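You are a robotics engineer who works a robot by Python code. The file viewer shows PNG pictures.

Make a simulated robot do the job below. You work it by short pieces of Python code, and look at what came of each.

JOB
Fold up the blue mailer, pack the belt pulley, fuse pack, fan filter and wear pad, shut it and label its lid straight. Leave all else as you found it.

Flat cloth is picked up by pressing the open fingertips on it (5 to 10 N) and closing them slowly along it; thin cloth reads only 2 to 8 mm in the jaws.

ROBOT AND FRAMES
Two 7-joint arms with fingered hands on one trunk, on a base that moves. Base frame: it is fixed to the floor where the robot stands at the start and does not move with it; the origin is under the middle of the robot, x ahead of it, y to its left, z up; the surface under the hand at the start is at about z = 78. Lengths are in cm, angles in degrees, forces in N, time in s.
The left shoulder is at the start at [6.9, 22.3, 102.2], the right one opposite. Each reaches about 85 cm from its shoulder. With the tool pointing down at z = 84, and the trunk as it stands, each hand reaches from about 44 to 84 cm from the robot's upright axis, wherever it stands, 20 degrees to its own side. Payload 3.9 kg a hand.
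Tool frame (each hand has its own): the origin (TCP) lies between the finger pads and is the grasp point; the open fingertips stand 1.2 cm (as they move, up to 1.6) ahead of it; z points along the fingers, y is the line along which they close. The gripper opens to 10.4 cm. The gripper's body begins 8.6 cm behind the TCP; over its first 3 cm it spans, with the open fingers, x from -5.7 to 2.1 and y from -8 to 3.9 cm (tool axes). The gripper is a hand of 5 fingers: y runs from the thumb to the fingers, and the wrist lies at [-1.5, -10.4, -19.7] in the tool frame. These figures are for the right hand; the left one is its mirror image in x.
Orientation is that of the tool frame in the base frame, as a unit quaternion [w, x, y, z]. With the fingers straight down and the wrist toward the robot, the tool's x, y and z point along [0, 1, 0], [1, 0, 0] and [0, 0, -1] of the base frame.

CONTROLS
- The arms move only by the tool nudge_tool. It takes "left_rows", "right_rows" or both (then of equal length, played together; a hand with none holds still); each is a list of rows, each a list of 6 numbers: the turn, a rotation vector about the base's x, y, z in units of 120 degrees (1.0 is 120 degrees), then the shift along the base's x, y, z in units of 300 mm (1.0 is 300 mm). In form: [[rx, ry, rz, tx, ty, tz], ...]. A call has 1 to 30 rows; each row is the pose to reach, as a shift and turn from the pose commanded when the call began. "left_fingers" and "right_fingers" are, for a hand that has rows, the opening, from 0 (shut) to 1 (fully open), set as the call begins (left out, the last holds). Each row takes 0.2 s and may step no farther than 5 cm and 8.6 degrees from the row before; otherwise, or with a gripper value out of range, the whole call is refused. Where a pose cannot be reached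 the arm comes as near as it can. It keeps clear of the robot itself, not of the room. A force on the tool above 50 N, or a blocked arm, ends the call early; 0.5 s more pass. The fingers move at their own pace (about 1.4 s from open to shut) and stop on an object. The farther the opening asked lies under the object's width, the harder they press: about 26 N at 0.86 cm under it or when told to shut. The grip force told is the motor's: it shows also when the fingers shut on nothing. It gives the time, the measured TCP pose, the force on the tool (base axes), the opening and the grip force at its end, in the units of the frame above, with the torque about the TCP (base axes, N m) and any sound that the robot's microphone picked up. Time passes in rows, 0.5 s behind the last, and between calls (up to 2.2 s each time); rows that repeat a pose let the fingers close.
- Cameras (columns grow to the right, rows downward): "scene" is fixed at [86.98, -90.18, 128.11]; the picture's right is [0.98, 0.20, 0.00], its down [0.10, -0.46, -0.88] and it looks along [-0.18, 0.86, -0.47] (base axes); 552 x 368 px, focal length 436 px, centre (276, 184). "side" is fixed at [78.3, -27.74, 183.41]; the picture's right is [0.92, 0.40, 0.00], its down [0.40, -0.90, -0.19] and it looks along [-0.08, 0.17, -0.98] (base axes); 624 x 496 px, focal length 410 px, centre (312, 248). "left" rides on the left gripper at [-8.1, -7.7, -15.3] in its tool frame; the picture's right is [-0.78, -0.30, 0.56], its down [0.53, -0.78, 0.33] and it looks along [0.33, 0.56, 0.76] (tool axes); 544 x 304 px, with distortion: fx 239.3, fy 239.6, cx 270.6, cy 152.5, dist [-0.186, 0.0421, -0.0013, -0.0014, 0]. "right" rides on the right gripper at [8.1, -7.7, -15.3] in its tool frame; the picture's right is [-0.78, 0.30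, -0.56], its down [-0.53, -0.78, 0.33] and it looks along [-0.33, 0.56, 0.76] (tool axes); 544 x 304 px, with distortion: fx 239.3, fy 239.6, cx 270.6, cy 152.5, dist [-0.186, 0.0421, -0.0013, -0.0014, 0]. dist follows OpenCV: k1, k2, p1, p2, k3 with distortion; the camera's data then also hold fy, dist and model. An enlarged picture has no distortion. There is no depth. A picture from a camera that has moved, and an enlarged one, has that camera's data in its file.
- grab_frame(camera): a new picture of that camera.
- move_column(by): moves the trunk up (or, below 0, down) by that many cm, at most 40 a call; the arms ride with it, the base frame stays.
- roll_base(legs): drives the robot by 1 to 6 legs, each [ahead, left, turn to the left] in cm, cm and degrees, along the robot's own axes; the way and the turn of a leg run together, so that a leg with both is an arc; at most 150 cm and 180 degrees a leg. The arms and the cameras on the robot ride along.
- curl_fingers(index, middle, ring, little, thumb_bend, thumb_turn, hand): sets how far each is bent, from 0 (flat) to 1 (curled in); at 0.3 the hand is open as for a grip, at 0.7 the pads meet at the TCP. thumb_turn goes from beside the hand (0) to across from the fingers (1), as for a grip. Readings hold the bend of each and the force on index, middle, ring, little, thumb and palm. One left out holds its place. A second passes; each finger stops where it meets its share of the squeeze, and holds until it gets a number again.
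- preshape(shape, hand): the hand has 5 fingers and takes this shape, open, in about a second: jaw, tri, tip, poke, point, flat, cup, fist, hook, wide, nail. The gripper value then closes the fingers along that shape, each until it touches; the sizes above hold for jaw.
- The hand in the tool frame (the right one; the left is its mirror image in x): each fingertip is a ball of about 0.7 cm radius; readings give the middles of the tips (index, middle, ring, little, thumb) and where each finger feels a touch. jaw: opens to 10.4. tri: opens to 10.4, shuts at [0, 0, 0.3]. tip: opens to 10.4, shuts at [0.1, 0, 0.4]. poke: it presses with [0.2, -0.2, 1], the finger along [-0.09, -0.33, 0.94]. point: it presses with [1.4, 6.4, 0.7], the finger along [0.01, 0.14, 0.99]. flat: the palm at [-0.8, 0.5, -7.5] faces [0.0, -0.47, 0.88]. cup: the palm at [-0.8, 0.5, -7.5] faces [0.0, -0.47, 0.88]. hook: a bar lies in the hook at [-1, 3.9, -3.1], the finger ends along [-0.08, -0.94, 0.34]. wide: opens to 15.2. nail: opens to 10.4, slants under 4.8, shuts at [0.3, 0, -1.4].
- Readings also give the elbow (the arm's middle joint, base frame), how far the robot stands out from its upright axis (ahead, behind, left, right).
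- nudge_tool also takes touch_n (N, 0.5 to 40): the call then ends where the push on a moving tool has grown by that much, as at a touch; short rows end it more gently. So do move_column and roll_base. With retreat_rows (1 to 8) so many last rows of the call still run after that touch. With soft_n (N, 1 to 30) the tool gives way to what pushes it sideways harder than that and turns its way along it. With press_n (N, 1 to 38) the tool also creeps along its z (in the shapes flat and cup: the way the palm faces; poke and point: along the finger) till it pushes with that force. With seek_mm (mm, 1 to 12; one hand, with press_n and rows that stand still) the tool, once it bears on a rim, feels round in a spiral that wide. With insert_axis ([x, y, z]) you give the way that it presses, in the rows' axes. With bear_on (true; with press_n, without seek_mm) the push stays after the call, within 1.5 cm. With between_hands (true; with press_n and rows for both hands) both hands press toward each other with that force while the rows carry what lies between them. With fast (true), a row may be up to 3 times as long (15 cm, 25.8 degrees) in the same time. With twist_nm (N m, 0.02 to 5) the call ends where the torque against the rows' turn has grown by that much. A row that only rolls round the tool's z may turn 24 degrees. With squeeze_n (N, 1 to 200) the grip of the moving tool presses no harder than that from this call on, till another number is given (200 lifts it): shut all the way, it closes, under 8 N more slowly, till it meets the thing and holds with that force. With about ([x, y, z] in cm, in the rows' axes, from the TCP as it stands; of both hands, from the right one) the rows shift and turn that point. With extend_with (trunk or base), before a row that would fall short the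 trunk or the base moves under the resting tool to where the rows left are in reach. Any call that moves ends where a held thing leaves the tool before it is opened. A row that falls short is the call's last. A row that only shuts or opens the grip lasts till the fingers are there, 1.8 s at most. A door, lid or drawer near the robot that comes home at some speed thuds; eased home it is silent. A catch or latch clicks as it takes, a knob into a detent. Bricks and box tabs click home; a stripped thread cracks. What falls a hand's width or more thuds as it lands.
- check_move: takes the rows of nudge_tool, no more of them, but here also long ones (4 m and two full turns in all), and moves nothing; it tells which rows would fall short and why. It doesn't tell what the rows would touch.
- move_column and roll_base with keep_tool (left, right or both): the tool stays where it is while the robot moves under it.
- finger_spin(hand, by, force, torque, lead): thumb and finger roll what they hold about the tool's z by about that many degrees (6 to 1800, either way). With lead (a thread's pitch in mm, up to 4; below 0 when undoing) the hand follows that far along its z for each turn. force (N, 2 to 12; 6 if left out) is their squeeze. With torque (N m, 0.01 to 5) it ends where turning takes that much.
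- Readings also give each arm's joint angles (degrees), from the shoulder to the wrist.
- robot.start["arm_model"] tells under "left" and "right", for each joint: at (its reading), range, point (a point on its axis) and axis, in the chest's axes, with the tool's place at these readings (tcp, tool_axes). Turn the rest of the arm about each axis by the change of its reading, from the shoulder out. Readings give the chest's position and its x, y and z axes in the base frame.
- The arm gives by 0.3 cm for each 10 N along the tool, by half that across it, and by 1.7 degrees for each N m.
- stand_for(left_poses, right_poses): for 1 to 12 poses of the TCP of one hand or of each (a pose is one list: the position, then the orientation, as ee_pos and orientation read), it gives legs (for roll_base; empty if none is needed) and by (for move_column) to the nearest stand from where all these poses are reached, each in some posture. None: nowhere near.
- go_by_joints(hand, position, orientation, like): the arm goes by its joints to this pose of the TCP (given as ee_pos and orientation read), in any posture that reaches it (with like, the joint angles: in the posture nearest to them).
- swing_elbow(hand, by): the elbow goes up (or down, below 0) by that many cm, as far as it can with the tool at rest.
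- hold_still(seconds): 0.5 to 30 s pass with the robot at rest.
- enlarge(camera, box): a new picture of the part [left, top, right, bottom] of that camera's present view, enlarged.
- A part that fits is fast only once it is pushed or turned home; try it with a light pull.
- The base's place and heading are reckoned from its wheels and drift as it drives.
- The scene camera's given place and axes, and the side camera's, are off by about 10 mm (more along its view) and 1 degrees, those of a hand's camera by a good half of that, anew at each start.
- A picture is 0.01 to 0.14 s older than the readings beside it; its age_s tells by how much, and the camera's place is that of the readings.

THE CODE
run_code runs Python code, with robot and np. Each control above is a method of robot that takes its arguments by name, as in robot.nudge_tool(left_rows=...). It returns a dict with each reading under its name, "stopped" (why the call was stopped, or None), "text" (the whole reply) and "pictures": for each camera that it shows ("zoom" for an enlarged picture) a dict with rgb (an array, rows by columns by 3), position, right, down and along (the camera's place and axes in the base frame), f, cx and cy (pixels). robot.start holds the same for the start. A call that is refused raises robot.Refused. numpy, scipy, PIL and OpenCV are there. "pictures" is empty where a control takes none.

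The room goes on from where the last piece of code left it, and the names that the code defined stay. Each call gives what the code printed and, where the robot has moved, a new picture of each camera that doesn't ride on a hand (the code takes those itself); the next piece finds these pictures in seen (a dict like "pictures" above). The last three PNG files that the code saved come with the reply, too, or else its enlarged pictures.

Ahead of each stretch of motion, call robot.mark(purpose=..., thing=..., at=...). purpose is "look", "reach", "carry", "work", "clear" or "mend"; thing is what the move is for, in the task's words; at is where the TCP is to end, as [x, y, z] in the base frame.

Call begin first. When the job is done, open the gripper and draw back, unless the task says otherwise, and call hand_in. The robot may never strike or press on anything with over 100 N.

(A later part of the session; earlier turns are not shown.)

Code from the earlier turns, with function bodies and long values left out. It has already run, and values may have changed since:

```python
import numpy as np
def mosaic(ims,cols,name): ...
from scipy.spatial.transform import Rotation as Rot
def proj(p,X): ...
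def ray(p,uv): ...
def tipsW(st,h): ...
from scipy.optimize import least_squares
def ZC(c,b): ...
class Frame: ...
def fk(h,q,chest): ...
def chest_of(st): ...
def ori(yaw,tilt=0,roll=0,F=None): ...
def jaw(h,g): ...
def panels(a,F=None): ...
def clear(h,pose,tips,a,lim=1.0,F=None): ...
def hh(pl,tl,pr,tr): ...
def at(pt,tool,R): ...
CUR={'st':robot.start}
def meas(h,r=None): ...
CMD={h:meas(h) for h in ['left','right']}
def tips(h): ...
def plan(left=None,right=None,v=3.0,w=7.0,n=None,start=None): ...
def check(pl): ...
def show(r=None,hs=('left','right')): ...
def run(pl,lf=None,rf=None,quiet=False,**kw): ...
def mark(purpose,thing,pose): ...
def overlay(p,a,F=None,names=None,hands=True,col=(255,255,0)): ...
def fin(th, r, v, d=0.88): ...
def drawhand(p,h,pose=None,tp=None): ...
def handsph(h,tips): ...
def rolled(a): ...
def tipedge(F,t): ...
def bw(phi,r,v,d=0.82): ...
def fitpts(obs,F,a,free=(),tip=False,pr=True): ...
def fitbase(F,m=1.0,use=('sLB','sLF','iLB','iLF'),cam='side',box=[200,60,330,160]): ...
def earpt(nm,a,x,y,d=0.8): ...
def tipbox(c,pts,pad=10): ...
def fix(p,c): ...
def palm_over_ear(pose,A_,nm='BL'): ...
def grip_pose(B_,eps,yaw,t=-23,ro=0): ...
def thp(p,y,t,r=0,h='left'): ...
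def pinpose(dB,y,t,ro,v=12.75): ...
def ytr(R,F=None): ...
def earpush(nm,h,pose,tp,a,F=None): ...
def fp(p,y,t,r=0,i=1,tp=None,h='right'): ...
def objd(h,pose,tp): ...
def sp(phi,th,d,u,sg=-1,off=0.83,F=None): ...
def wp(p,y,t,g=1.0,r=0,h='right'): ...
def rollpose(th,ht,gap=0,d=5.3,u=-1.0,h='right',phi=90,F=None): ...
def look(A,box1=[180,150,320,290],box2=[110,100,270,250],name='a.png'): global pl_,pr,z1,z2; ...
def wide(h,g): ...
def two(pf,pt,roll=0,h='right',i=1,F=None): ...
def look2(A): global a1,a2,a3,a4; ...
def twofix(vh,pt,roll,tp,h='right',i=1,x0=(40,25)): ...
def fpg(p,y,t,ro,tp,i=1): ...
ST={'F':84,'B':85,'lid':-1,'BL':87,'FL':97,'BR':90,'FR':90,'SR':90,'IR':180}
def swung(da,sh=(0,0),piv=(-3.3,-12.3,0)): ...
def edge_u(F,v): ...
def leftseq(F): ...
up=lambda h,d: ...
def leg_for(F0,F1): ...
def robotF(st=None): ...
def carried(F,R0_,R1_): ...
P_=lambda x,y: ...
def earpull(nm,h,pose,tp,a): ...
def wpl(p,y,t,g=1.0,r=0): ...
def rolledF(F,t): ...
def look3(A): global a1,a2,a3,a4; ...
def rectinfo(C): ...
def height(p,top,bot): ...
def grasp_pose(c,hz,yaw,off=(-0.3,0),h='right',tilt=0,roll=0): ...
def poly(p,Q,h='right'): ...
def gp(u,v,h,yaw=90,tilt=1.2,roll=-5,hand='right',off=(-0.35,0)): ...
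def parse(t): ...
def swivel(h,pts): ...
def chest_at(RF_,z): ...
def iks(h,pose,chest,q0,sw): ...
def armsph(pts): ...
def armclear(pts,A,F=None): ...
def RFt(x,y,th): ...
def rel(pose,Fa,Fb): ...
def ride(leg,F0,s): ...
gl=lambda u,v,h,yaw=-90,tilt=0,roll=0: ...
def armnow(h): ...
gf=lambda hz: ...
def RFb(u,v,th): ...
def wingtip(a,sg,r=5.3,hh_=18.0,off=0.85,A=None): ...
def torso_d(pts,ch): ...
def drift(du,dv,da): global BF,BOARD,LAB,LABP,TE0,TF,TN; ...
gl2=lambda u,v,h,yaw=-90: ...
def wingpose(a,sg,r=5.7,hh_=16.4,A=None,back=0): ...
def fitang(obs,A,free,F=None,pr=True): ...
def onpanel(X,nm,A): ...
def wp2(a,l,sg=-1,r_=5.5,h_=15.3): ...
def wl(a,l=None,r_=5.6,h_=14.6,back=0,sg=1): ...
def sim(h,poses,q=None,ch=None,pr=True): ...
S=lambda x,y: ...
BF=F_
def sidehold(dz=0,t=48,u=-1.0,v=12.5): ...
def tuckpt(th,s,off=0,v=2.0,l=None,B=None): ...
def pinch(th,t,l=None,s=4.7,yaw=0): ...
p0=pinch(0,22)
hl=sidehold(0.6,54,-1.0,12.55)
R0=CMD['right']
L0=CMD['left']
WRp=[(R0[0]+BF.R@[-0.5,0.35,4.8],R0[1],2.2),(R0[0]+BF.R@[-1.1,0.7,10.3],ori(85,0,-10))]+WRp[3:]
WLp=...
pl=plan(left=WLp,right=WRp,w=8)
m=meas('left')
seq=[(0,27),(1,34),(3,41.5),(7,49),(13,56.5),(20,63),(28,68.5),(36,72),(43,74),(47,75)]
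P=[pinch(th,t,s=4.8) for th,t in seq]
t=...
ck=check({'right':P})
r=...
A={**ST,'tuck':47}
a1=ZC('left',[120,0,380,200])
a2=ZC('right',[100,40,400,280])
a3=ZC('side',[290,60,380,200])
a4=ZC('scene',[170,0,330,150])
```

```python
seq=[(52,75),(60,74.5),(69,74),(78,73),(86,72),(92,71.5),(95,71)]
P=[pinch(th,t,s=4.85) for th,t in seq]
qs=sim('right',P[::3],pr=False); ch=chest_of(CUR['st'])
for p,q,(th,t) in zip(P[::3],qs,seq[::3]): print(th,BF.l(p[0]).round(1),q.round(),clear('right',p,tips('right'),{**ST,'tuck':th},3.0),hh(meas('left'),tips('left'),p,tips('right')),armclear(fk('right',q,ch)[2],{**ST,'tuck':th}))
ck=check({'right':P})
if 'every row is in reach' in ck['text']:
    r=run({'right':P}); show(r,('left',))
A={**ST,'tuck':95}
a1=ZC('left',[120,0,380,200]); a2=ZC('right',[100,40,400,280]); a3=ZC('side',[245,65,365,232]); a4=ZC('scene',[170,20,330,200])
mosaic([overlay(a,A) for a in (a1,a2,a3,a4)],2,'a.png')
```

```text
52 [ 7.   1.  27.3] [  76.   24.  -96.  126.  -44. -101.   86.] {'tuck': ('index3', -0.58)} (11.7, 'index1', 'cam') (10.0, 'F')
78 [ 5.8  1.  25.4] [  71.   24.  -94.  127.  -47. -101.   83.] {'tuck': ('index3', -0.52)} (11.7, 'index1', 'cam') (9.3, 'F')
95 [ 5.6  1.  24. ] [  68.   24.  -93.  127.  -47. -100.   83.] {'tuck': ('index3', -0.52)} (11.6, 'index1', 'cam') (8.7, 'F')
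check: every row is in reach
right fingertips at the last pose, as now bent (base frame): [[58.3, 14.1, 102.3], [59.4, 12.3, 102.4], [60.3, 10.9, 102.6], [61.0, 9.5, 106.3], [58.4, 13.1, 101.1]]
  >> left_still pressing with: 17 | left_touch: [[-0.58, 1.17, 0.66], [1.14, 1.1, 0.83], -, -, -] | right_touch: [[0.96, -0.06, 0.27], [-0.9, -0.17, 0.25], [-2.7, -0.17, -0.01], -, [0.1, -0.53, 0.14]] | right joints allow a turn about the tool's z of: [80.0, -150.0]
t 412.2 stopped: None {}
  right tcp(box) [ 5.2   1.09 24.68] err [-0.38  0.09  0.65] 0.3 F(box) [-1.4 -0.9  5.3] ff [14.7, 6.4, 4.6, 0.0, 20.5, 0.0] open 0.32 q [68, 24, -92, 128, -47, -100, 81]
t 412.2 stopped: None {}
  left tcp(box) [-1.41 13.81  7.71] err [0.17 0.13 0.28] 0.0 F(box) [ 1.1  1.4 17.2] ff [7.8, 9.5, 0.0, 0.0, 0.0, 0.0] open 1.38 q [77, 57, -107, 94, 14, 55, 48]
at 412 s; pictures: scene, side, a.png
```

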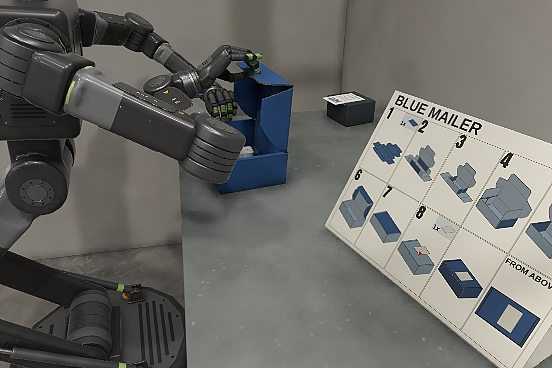

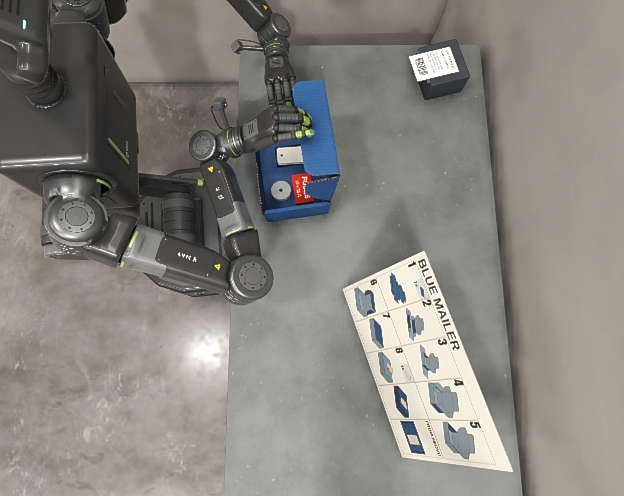

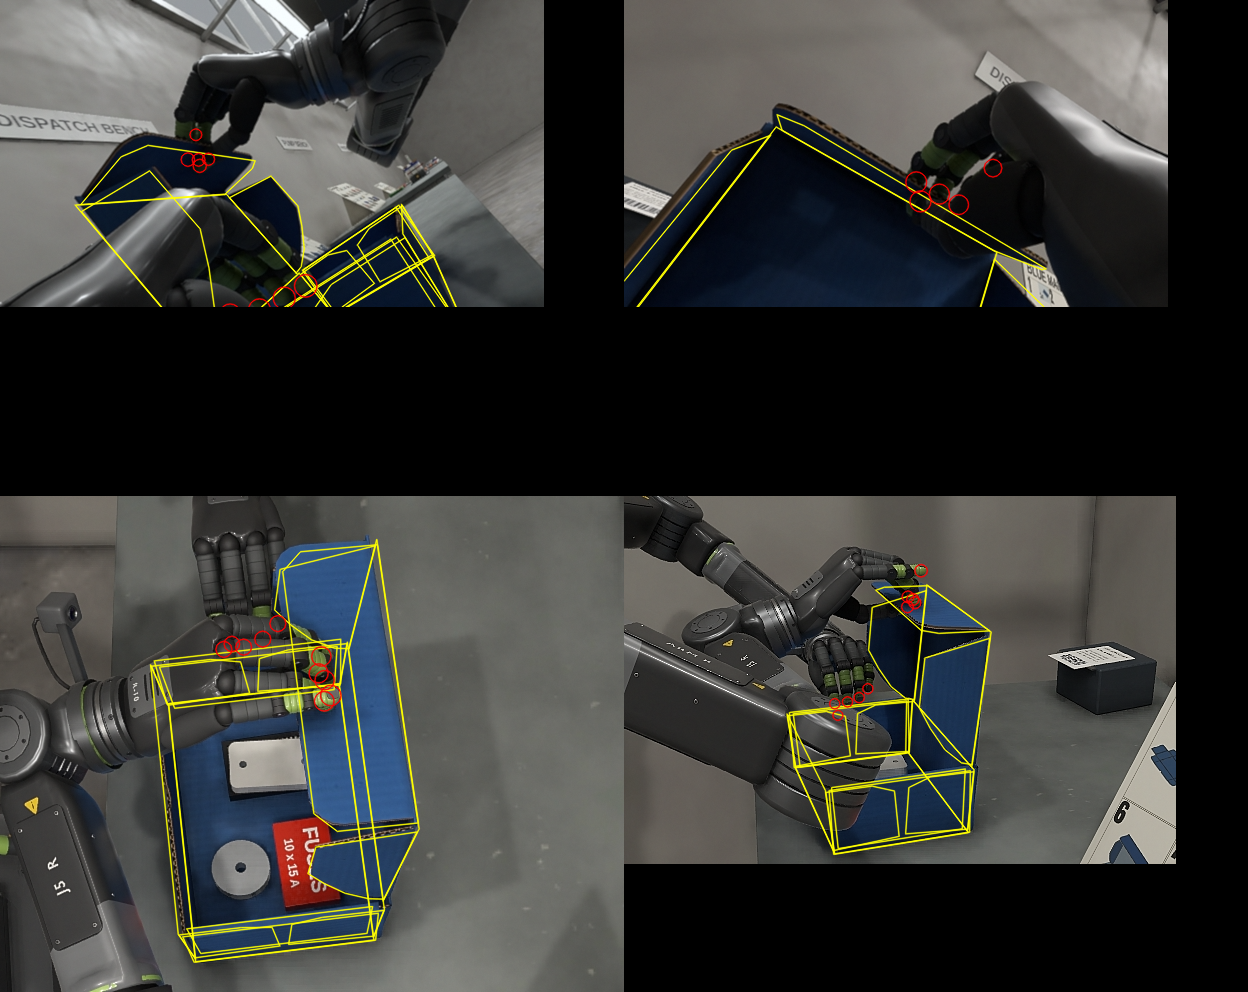

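```python
gT=0.75; tT=wide('right',gT)-[0,0,0.25]; print(tT.round(2))
def thumb(p,yaw=20,t=4): return at(BF.w(p),tT[4],ori(yaw,t,0))
R0=meas('right'); print(BF.l(R0[0]+R0[1]@tT[4]))
W=[(R0[0]+BF.R@[-0.1,0,0.9],R0[1],0.45),thumb([2.0,1.4,23.5],4,54),thumb([2.2,2.0,29.5],11,31),thumb([4.2,2.6,33.0],17,12),thumb([7.3,3,32.6])+(1.5,)]
pl=plan(right=W,w=8)
for p in pl['right']: print(BF.l(p[0]+p[1]@tT[4]).round(1),BF.l(p[0]+p[1]@tT[0]).round(1),[clear('right',p,tT,{**ST,'tuck':th},1.5) for th in (15,45)])
check(pl); sim('right',pl['right'][::3]);
```

```text
[[ 0.62  6.39 -0.34]
 [-1.09  6.58 -0.28]
 [-2.75  6.51 -0.57]
 [-4.36  6.28 -2.51]
 [ 0.   -6.51 -0.46]]
[ 2.67788698  1.08213853 18.66758697]
[ 2.9  1.  18. ] [ 7.2  1.6 30.2] [{}, {'tuck': ('index3', 0.26)}]
[ 2.7  1.1 18.2] [ 7.   1.7 30.4] [{}, {'tuck': ('index3', 0.34)}]
[ 2.6  1.1 18.5] [ 6.9  1.7 30.7] [{}, {'tuck': ('index3', 0.58)}]
[ 2.6  1.1 19. ] [ 6.8  1.7 31.2] [{}, {'tuck': ('index3', 0.99)}]
[ 2.6  1.1 19.5] [ 6.8  1.7 31.7] [{}, {'tuck': ('index3', 1.5)}]
[ 2.4  1.1 20.5] [ 7.4  1.8 32.4] [{}, {}]
[ 2.2  1.3 22.1] [ 8.6  2.2 33.2] [{}, {}]
[ 2.   1.4 23.8] [ 9.8  2.6 34. ] [{}, {}]
[ 1.9  1.6 25.5] [10.7  3.1 34.8] [{}, {}]
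[ 1.9  1.7 27.2] [11.6  3.7 35.5] [{}, {}]
[ 2.1  1.9 28.8] [12.5  4.4 35.9] [{}, {}]
[ 2.4  2.1 30.2] [13.5  5.1 36.1] [{}, {}]
[ 2.9  2.3 31.5] [14.5  5.8 36. ] [{}, {}]
[ 3.7  2.5 32.6] [15.6  6.6 35.8] [{}, {}]
[ 4.6  2.7 33.2] [16.6  7.1 35.3] [{}, {}]
[ 5.7  2.8 33.2] [17.6  7.6 34.6] [{}, {}]
[ 6.9  3.  32.8] [18.8  7.9 33.7] [{}, {}]
[ 7.3  3.  32.6] [19.2  8.  33.4] [{}, {}]
check: every row is in reach
right fingertips at the last pose, as now bent (base frame): [[62.4, 21.6, 110.5], [64.0, 20.4, 110.6], [65.3, 19.3, 110.8], [68.8, 21.2, 112.1], [62.4, 20.1, 110.4]]
    [ 5.5  1.  24. ] [68, 24, -93, 127, -47, -100, 82] e 0.0 sw 74 d 32 torso 11
    [ 5.1  1.1 25. ] [68, 24, -91, 128, -47, -100, 80] e 0.0 sw 74 d 31 torso 11
    [ 5.8  1.4 27.5] [72, 23, -81, 132, -26, -100, 75] e 0.0 sw 72 d 29 torso 11
    [ 7.1  2.5 31.1] [79, 20, -62, 128, 11, -100, 65] e 0.0 sw 66 d 31 torso 13
    [ 9.   3.8 33.4] [87, 16, -53, 110, 38, -100, 54] e 0.0 sw 61 d 39 torso 19
    [11.9  4.9 33.5] [92, 10, -50, 91, 49, -100, 42] e 0.0 sw 57 d 47 torso 23
at 412 s; pictures: scene, side
```

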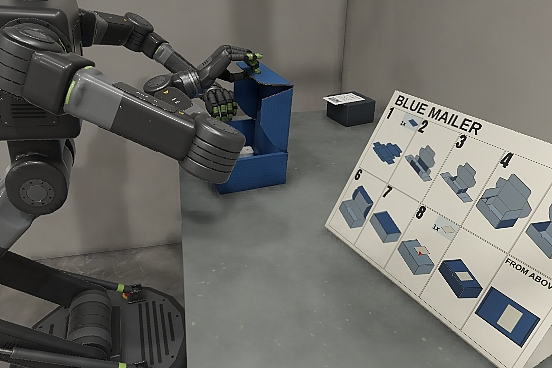

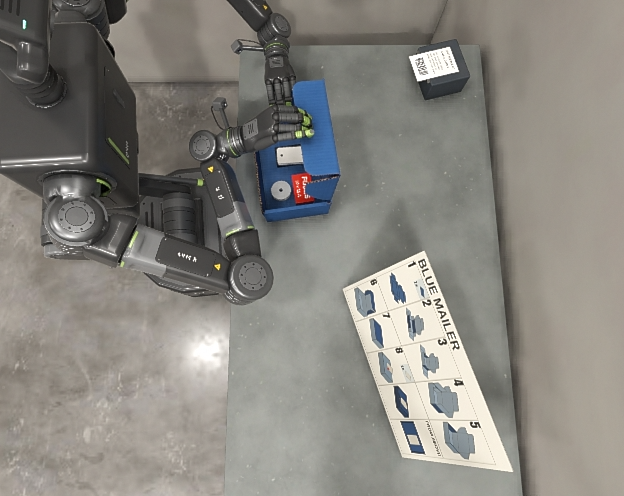

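```python
mark('reach','blue mailer (tuck flap, outer face)',pl['right'][-1])
r=run(pl,rf=gT); show(r,('left',)); print(r['right_fingertips'])
A={**ST,'tuck':35}
a1=ZC('left',[120,0,440,280]); a2=ZC('right',[60,100,400,304]); a3=ZC('side',[245,65,365,232]); a4=ZC('scene',[170,20,330,200])
mosaic([overlay(a,A) for a in (a1,a2,a3,a4)],2,'a.png'); mosaic([a['rgb'] for a in (a1,a2,a3,a4)],2,'b.png')
```

```text
>> left_still pressing with: 17 | left_touch: [[-0.65, 1.08, 0.78], [1.22, 1.14, 0.88], -, -, -] | right joints allow a turn about the tool's z of: [100.0, -100.0]
t 418.1 stopped: None {}
  right tcp(box) [13.5   5.17 32.83] err [ 0.07 -0.06  0.24] 0.4 F(box) [-0.5 -0.  -0.8] ff [0.0, 0.0, 0.1, 0.0, 0.0, 0.0] open 11.3 q [97, 12, -59, 85, 58, -94, 43]
t 418.1 stopped: None {}
  left tcp(box) [-1.38 13.83  7.71] err [0.2  0.15 0.28] 0.2 F(box) [-0.3  0.7 18.9] ff [9.2, 9.4, 0.1, 0.0, 0.1, 0.0] open 1.33 q [77, 57, -107, 94, 14, 55, 48]
[[0.68, 6.44, 0.01], [-1.08, 6.4, 0.09], [-2.71, 6.37, -0.39], [-4.29, 6.15, -2.31], [-0.1, -6.47, -0.14]]
at 418 s; pictures: scene, side, a.png, b.png
```

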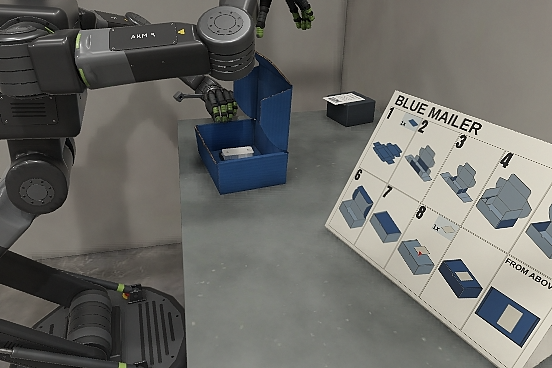

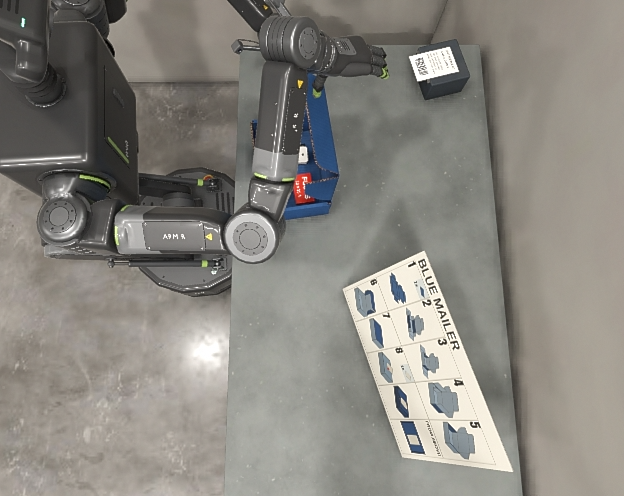

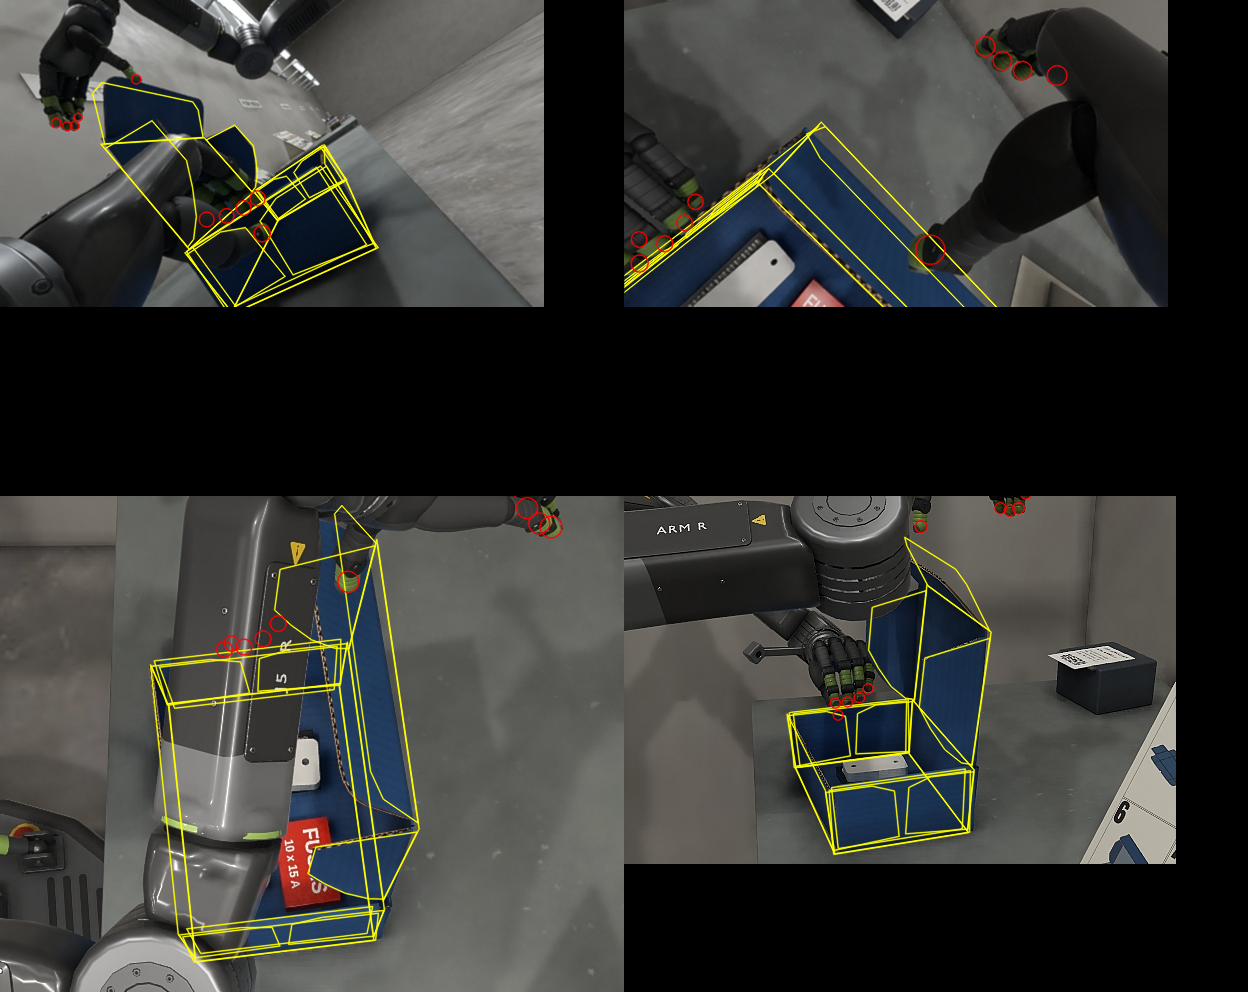

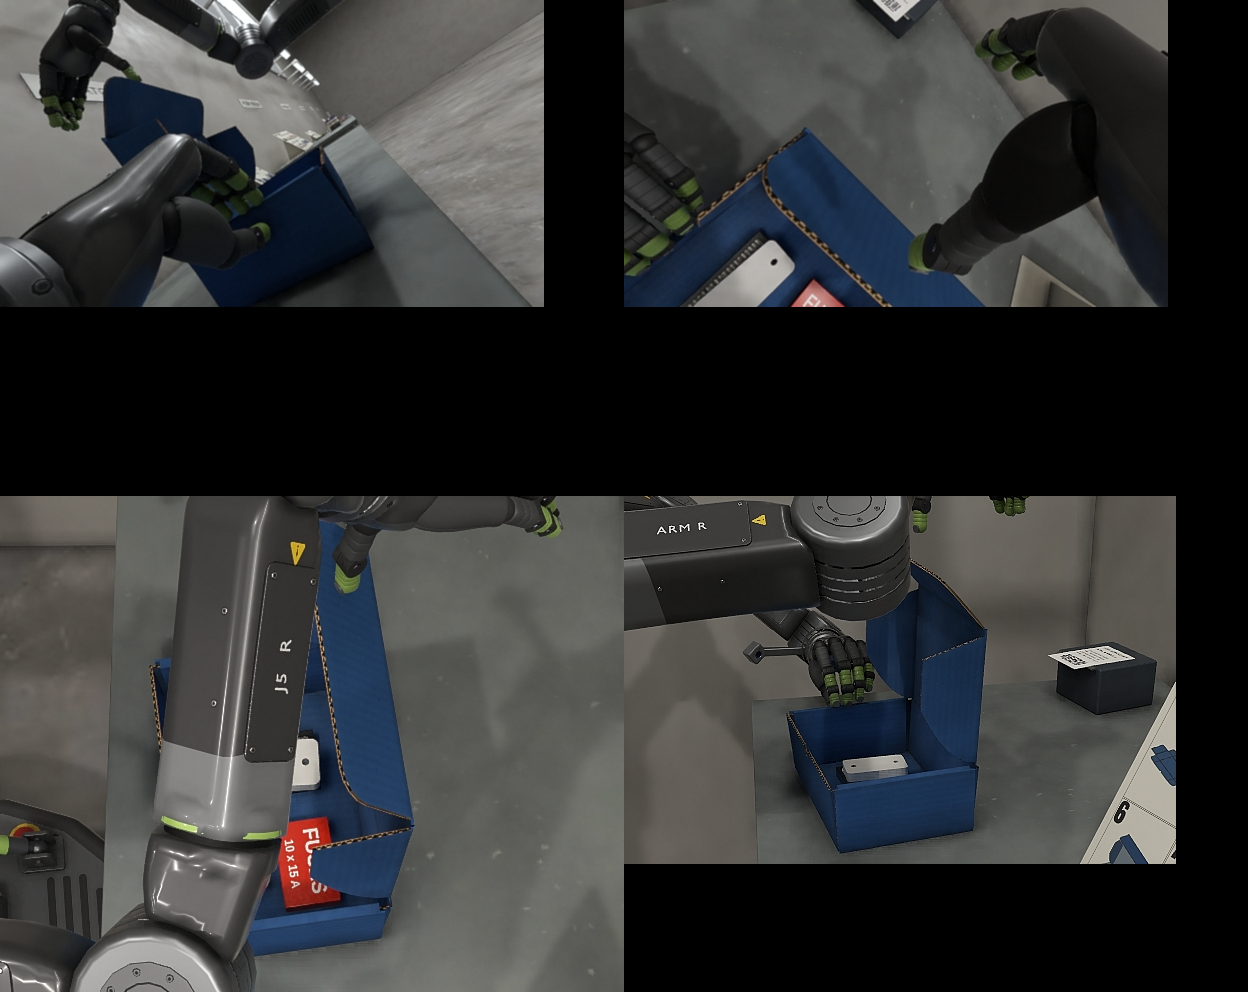

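```python
def fit2(obs,F,a,free=(),fixF=False,pr=True):
    """obs: (pic,uv,panel,xy) or (pic,uv,panel,xy0,xy1) for a point on a line"""
    def mk(x):
        a_=dict(a); a_.update({n:x[3+i] for i,n in enumerate(free)}); return Frame(x[0],x[1],x[2]),a_
    def f(x):
        F_,a_=mk(x); P=panels(a_,F_); r=[]
        for ob in obs:
            p,uv,nm=ob[:3]; o,ex,ey,n,_=P[nm]; X=[o+xy[0]*ex+xy[1]*ey+(xy[2] if len(xy)>2 else 0)*n for xy in ob[3:]]
            if len(X)==1: r+=list((proj(p,X[0])-uv)*((X[0]-p['position'])@p['along'])/p['f'])
            else:
                d=ray(p,uv); c=np.cross(d,X[1]-X[0]); r+=[(X[0]-p['position'])@c/np.linalg.norm(c),0]
        w=np.r_[[50 if fixF else 0.002]*3,[0.004]*len(free)]
        return np.r_[r,(x-x0)*w]
    x0=np.r_[F.o[:2],F.a,[a.get(n,0) for n in free]]
    s_=least_squares(f,x0,loss='soft_l1',f_scale=0.15)
    if pr: print('fit',s_.x[:3].round(2),'shift',(F.R.T@np.r_[s_.x[:2]-x0[:2],0])[:2].round(2),dict(zip(free,s_.x[3:].round(1).tolist())),'res',np.abs(s_.fun[:2*len(obs)]).reshape(-1,2).max(1).round(2))
    return mk(s_.x)
TE=((7.3,-9),(7.3,9))
obs=[(a3,S(412,823),'lid',(15.8,-11.55)),(a3,S(316,848),'WR',(7.05,12.6)),(a3,S(389,909),'B',(7.95,-12.3)),(a3,S(383,937),'base',(8.15,-12.73,-0.1)),(a3,S(152,666),'F',(7.95,-12.3)),
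(a3,S(318,610),'tuck')+TE,(a3,S(340,770),'tuck')+TE,(a2,S(806,129),'lid',(15.8,11.55)),(a2,S(790,216),'tuck')+TE,(a2,S(887,303),'tuck')+TE,(a2,S(698,217),'WL',(7.05,-12.6)),
(a4,S(839,852),'base',(-8.15,-12.73,-0.1)),(a4,S(973,830),'base',(8.15,-12.73,-0.1)),(a4,S(987,630),'lid',(15.8,-11.55)),(a4,S(788,713),'F',(7.95,-12.3))]
F_,A=fit2(obs,BF,{**ST,'tuck':45},['lid','tuck','WL','WR','B','F'])
b1=ZC('side',[290,170,350,225]); b2=ZC('scene',[235,45,305,195]); b3=ZC('right',[90,190,260,304]); b4=ZC('left',[280,100,360,250])
mosaic([overlay(a,A,F_) for a in (b1,b2,b3,b4)],2,'a.png')
```

```text
fit [54.75  9.41 33.78] shift [0.32 0.08] {'lid': -0.6, 'tuck': 46.4, 'WL': 89.9, 'WR': 91.7, 'B': 86.2, 'F': 87.5} res [0.1  0.26 0.38 0.13 0.03 0.25 0.03 0.2  0.1  0.01 0.03 0.29 0.12 0.04
 0.09]
at 418 s; pictures: a.png
```

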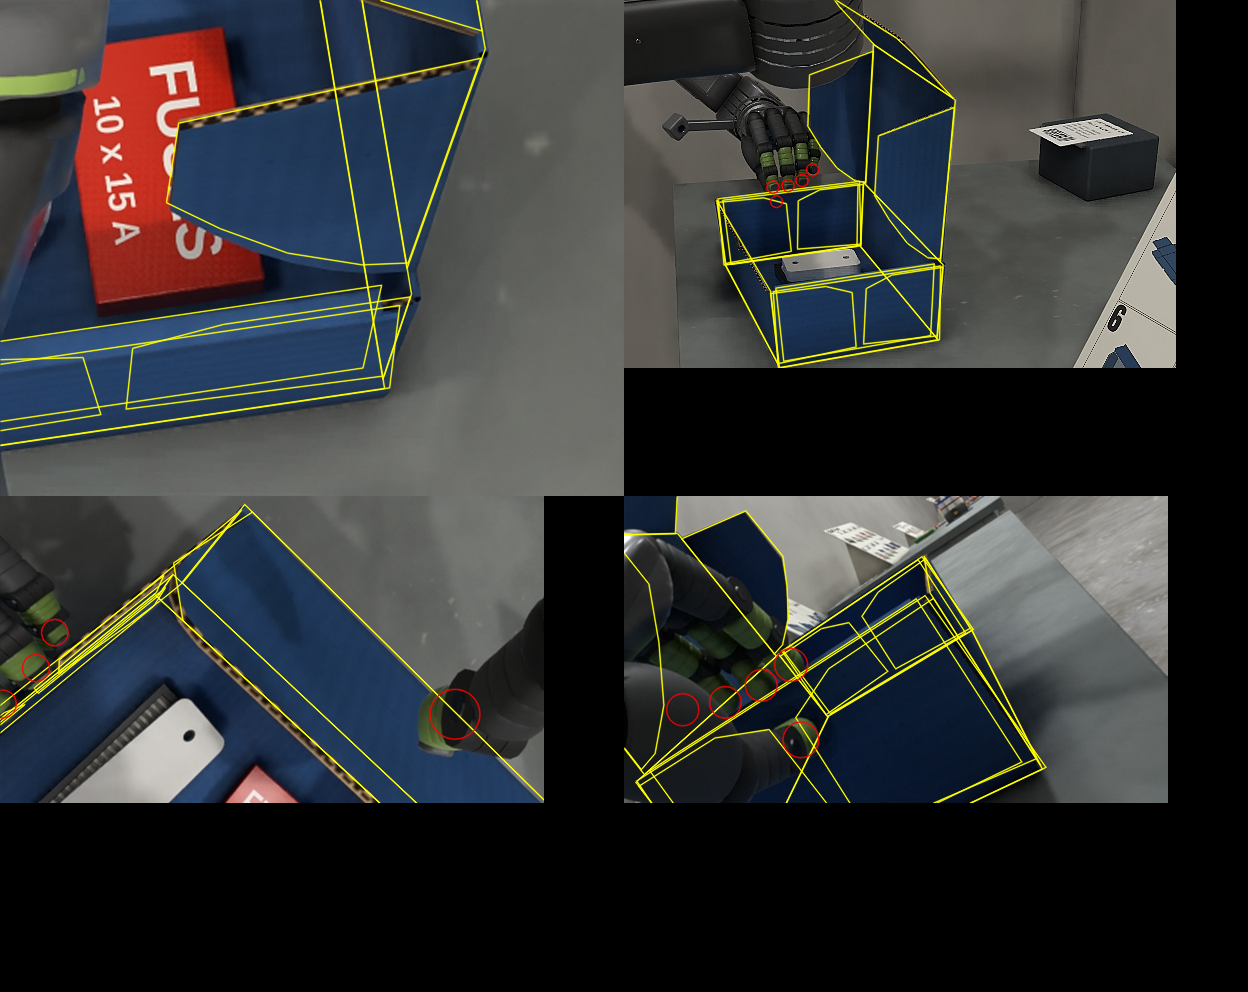

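```python
BF=F_; ST.update(A); tT=tips('right'); CMD['right']=meas('right')
def tpush(th,l,t,s0=6.1,v=6.3,off=0.8,B=None,yaw=4,s=None):
    dpsi=(th+l)-(46.4-0.6)-t; s=s if s is not None else s0-0.70*np.radians(max(dpsi,0))
    return at(tuckpt(th,s,off,v,l,B),tT[4],ori(yaw,t,0))
seq=[(46.4,-0.6,0),(49,1,0),(54,4.5,0),(60,8.5,0),(67,13,0.5),(74,18,1),(81,23,1.5),(88,28.5,2),(94,34,2.5),(99,40,3),(102,46,3.5),(103,51.5,4),(103.5,56,4.5),(103.5,59,5),(103.5,60,5)]
P=[tpush(*x) for x in seq]
appr=plan(right=[tpush(46.4,-0.6,0,off=2.2,s=6.6)+(1.6,),tpush(46.4,-0.6,0,off=1.0)+(1.0,)],v=2)['right']
for p,(th,l,t) in list(zip(P,seq))[::2]: print(th,l,BF.l(p[0]+p[1]@tT[4]).round(1),clear('right',p,tT,{**ST,'tuck':th,'lid':l},1.5),hh(meas('left'),tips('left'),p,tT),clear('left',meas('left'),tips('left'),{**ST,'tuck':th,'lid':l},0.6).get('WL'))
for th,l in [(103,67),(101,73)]:
    p=tpush(th,l,6); print(th,l,BF.l(p[0]+p[1]@tT[4]).round(1),'tip',BF.l(tuckpt(th,7.3,0,0,l)).round(2),clear('right',p,tT,{**ST,'tuck':th,'lid':l},1.5),hh(meas('left'),tips('left'),p,tT))
check({'right':appr+P}); qs=sim('right',appr+P[::2]); print([armclear(fk('right',q,chest_of(CUR['st']))[2],{**ST,'tuck':100,'lid':60}) for q in qs[-3:]])
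```

```text
46.4 -0.6 [ 6.3  6.3 28.9] {'tuck': ('thumb3', -0.07)} (16.6, 'ring1', 'thumb3') None
54 4.5 [ 4.   6.3 27.9] {'tuck': ('thumb3', -0.07)} (15.3, 'ring1', 'thumb3') None
67 13 [ 0.7  6.3 25.8] {'tuck': ('thumb3', -0.07)} (13.3, 'ring1', 'thumb3') None
81 23 [-2.1  6.3 22.8] {'tuck': ('thumb3', -0.07)} (11.0, 'middle1', 'thumb3') ('ring2', 0.47)
94 34 [-4.1  6.3 19.5] {'tuck': ('thumb3', -0.07)} (9.2, 'middle1', 'thumb3') ('middle2', 0.28)
102 46 [-5.5  6.3 16.3] {'tuck': ('thumb3', -0.07)} (7.8, 'ring1', 'index3') ('middle3', 0.24)
103.5 56 [-6.6  6.3 13.7] {'lid': ('thumb2', 1.46), 'tuck': ('thumb3', -0.07)} (6.3, 'ring2', 'index3') ('middle3', 0.25)
103.5 60 [-6.9  6.3 12.7] {'lid': ('thumb2', 1.18), 'tuck': ('thumb3', -0.07)} (5.8, 'ring2', 'index3') ('middle3', 0.25)
103 67 [-7.4  6.3 10.9] tip [-7.27  0.    8.1 ] {'lid': ('thumb2', 0.75), 'tuck': ('thumb3', -0.07)} (5.0, 'ring2', 'index3')
101 73 [-7.8  6.3  9.3] tip [-7.44  0.    6.48] {'F': ('thumb3', 0.55), 'lid': ('middle3', 0.15), 'tuck': ('thumb3', -0.07)} (4.4, 'ring2', 'index2')
check: every row is in reach
right fingertips at the last pose, as now bent (base frame): [[55.0, 19.3, 91.5], [56.0, 17.9, 91.4], [57.0, 16.6, 91.8], [57.7, 15.1, 93.8], [45.2, 10.9, 90.5]]
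    [13.4  5.2 32.4] [98, 11, -60, 83, 57, -95, 45] e 0.0 sw 67 d 50 torso 23
    [13.6  6.3 31.1] [98, 7, -62, 80, 54, -98, 53] e 0.0 sw 69 d 51 torso 23
    [13.4  6.9 30. ] [98, 6, -63, 79, 53, -99, 56] e 0.0 sw 69 d 51 torso 23
    [13.1  6.9 29.1] [97, 6, -63, 81, 53, -99, 57] e 0.0 sw 69 d 51 torso 23
    [12.9  6.9 28.9] [96, 6, -63, 82, 53, -99, 58] e 0.0 sw 69 d 50 torso 23
    [12.8  6.9 28.7] [96, 6, -63, 82, 53, -99, 58] e 0.0 sw 69 d 50 torso 23
    [10.4  6.9 27.8] [96, 9, -66, 89, 55, -100, 63] e 0.0 sw 72 d 48 torso 23
    [ 7.2  6.9 25.7] [96, 11, -70, 98, 56, -101, 71] e 0.0 sw 76 d 44 torso 22
    [ 4.4  6.9 22.8] [95, 13, -74, 106, 55, -100, 78] e 0.0 sw 79 d 41 torso 19
    [ 2.4  6.9 19.6] [92, 14, -77, 112, 52, -100, 83] e 0.0 sw 81 d 39 torso 17
    [ 0.9  6.9 16.5] [89, 15, -81, 116, 47, -100, 87] e 0.0 sw 81 d 37 torso 16
    [-0.2  6.9 14.1] [87, 15, -84, 119, 43, -100, 90] e 0.0 sw 81 d 36 torso 15
    [-0.5  6.9 13.1] [86, 15, -85, 120, 41, -100, 91] e 0.0 sw 81 d 35 torso 14
[(11.6, 'lid'), (10.1, 'lid'), (9.5, 'lid')]
at 418 s; pictures: scene, side
```

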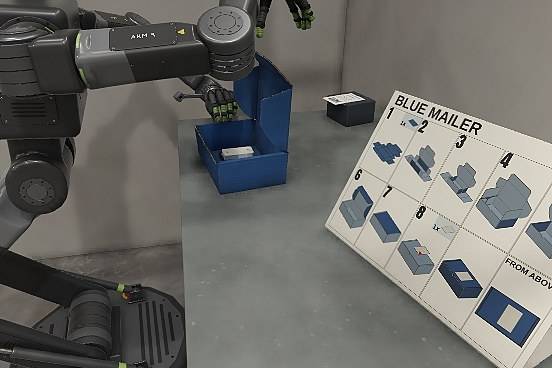

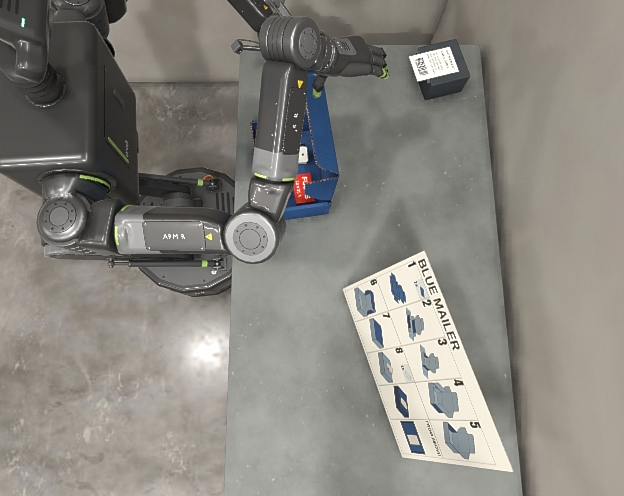

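```python
seq=[(46.4,-0.6,0),(49,1,0),(54,4.5,0),(60,8.5,0.5),(67,13,1.5),(74,18,2.5),(81,23,3.5),(88,28.5,4.5),(94,34,5.5),(98,39,6.5),(100,42,7)]
P=[tpush(*x) for x in seq]
mark('work','blue mailer (shut the lid)',tpush(101,73,12))
r=run({'right':appr+P}); show(r,('left',)); print(r['right_fingertips'])
A={**ST,'tuck':100,'lid':42}
a1=ZC('left',[150,40,400,260]); a2=ZC('right',[100,80,400,304]); a3=ZC('side',[245,95,345,232]); a4=ZC('scene',[180,60,310,200])
mosaic([overlay(a,A) for a in (a1,a2,a3,a4)],2,'a.png'); mosaic([a['rgb'] for a in (a1,a2,a3,a4)],2,'b.png')
```

```text
>> left_still pressing with: 17 | left_touch: [[-0.6, 1.06, 0.63], [1.22, 1.06, 0.73], -, -, -] | right_touch: [-, -, -, -, [-0.03, -5.8, 0.3]] | right joints allow a turn about the tool's z of: [90.0, -240.0]
t 421.8 stopped: None {}
  right tcp(box) [ 0.91  6.98 17.85] err [-0.38  0.13 -0.08] 0.9 F(box) [-2.8 -0.2  3.2] ff [0.0, 0.0, 0.0, 0.0, 4.7, 0.1] open 11.39 q [93, 15, -82, 118, 48, -100, 90]
t 421.8 stopped: None {}
  left tcp(box) [-1.34 13.78  7.7 ] err [0.2  0.13 0.27] 0.1 F(box) [ 1.7  0.8 15.9] ff [6.7, 9.7, 0.1, 0.0, 0.1, 0.1] open 1.55 q [77, 57, -107, 95, 14, 55, 48]
[[0.68, 6.44, 0.01], [-1.08, 6.4, 0.09], [-2.71, 6.37, -0.39], [-4.29, 6.15, -2.31], [-0.07, -6.44, -0.1]]
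at 422 s; pictures: scene, side, a.png, b.png
```

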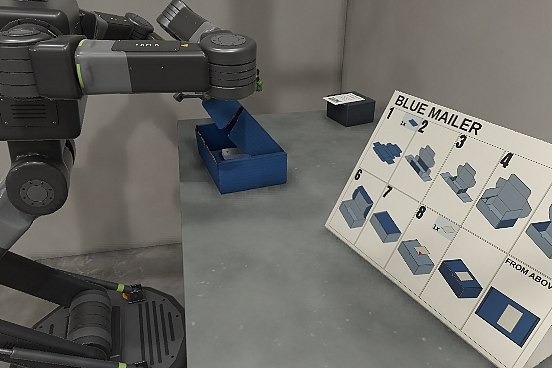

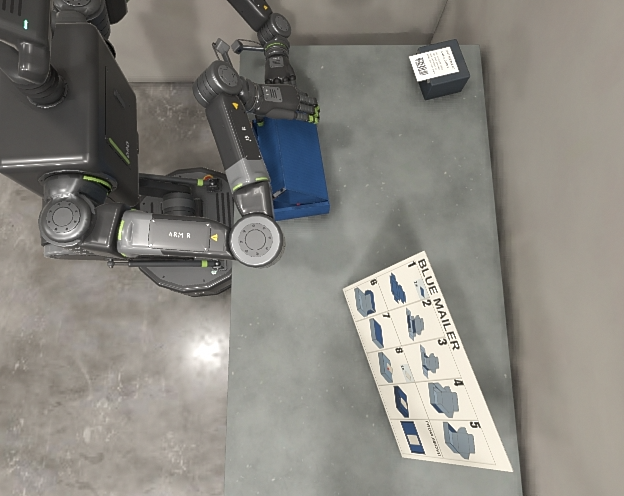

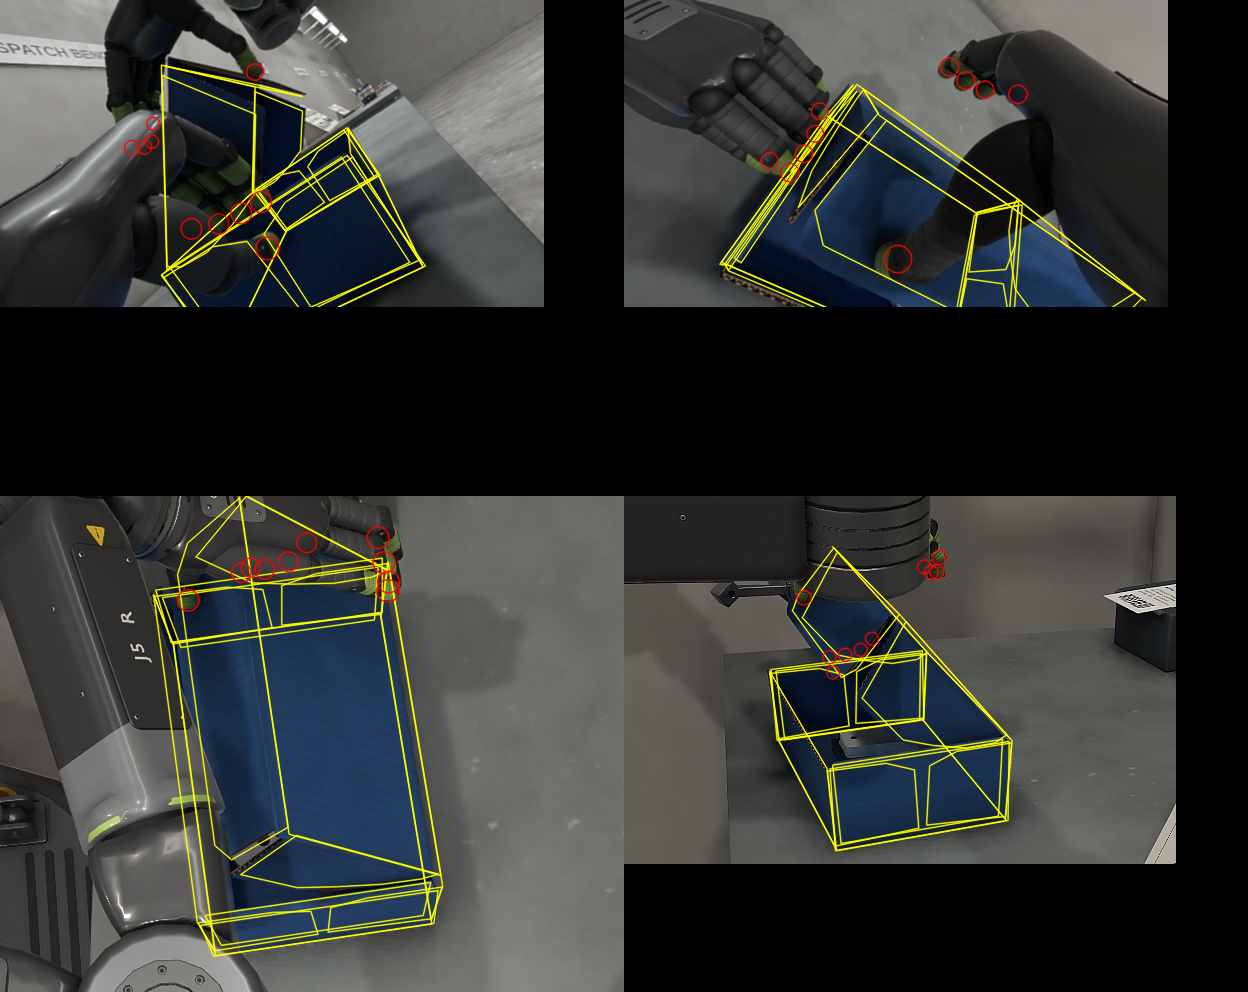

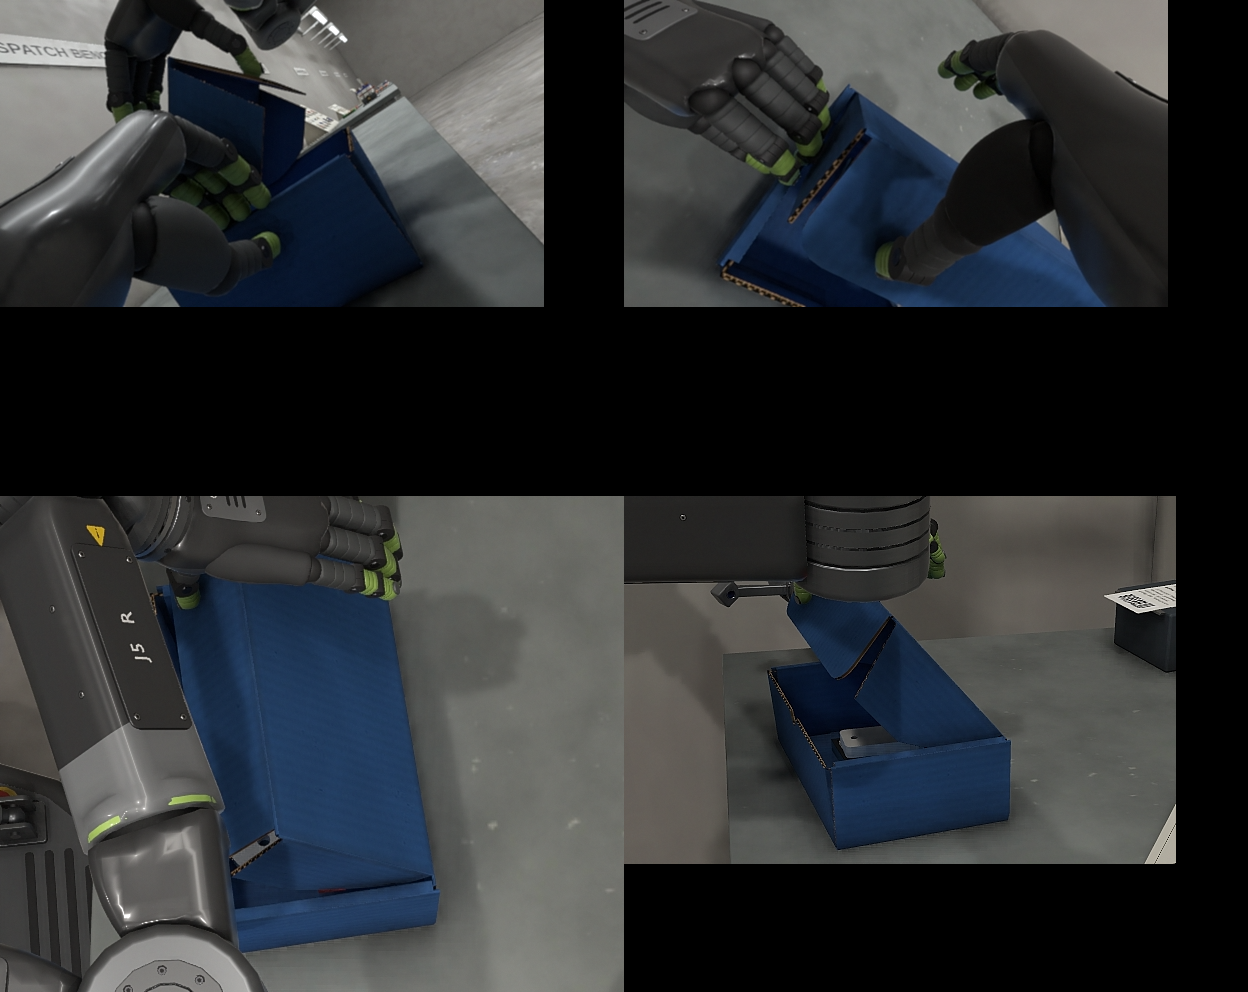

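```python
obs=[(a3,S(279,834),'lid',(15.8,-11.55)),(a3,S(433,878),'lid',(0,-11.55)),(a3,S(231,875),'WR',(7.05,12.6)),(a3,S(151,597),'F',(7.95,-12.3)),(a3,S(434,922),'base',(8.15,-12.73,-0.1)),
(a4,S(895,617),'lid',(15.8,-11.55)),(a4,S(795,624),'tuck')+TE,(a4,S(825,668),'tuck')+TE,(a4,S(835,849),'base',(-8.15,-12.73,-0.1)),(a4,S(1008,820),'base',(8.15,-12.73,-0.1)),(a4,S(828,770),'F',(7.95,12.3)),(a4,S(768,671),'F',(7.95,-12.3)),
(a2,S(722,272),'F',(7.95,-12.3)),(a2,S(868,129),'lid',(15.8,11.55)),(a2,S(835,275),'tuck')+TE,(a2,S(890,300),'tuck')+TE,(a2,S(791,222),'WL',(7.05,-12.6)),(a1,(305,94),'tuck')+TE]
F_,A=fit2(obs,BF,A,['lid','tuck','WL','WR','B','F'])
def report(A,F):
    P_=panels(A,F); hg=P_['lid'][0]; o,ex,ey,n,_=P_['tuck']; tip=o+7.3*ex-0.13*n; f=P_['F']; top=f[0]+7.95*f[1]+0.13*f[3]
    d=tipsW(CUR['st'],'right')[4]-o
    print('hinge',F.l(hg).round(2),'tip',F.l(tip).round(2),'r_tip',np.linalg.norm(tip-hg).round(2),'wall',F.l(top).round(2),'r_wall',np.linalg.norm(top-hg).round(2),'thumb s',(d@ex).round(2),'off',(-d@n).round(2))
report(A,F_)
b1=ZC('scene',[190,85,290,195]); b2=ZC('right',[140,170,300,304]); b3=ZC('side',[265,180,335,225]); b4=ZC('left',[200,55,380,190])
mosaic([overlay(a,A,F_) for a in (b1,b2,b3,b4)],2,'a.png')
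```

```text
fit [54.65  9.45 34.43] shift [-0.07  0.09] {'lid': 38.5, 'tuck': 99.5, 'WL': 91.2, 'WR': 92.0, 'B': 90.2, 'F': 87.9} res [0.03 0.31 0.06 0.17 0.05 0.14 0.17 0.05 0.24 0.05 0.19 0.05 0.26 0.03
 0.09 0.09 0.01 0.11]
hinge [8.02 0.   8.08] tip [-6.81  0.   15.05] r_tip 16.39 wall [-8.22 -0.    8.08] r_wall 16.24 thumb s 4.68 off 0.48
at 422 s; pictures: a.png
```

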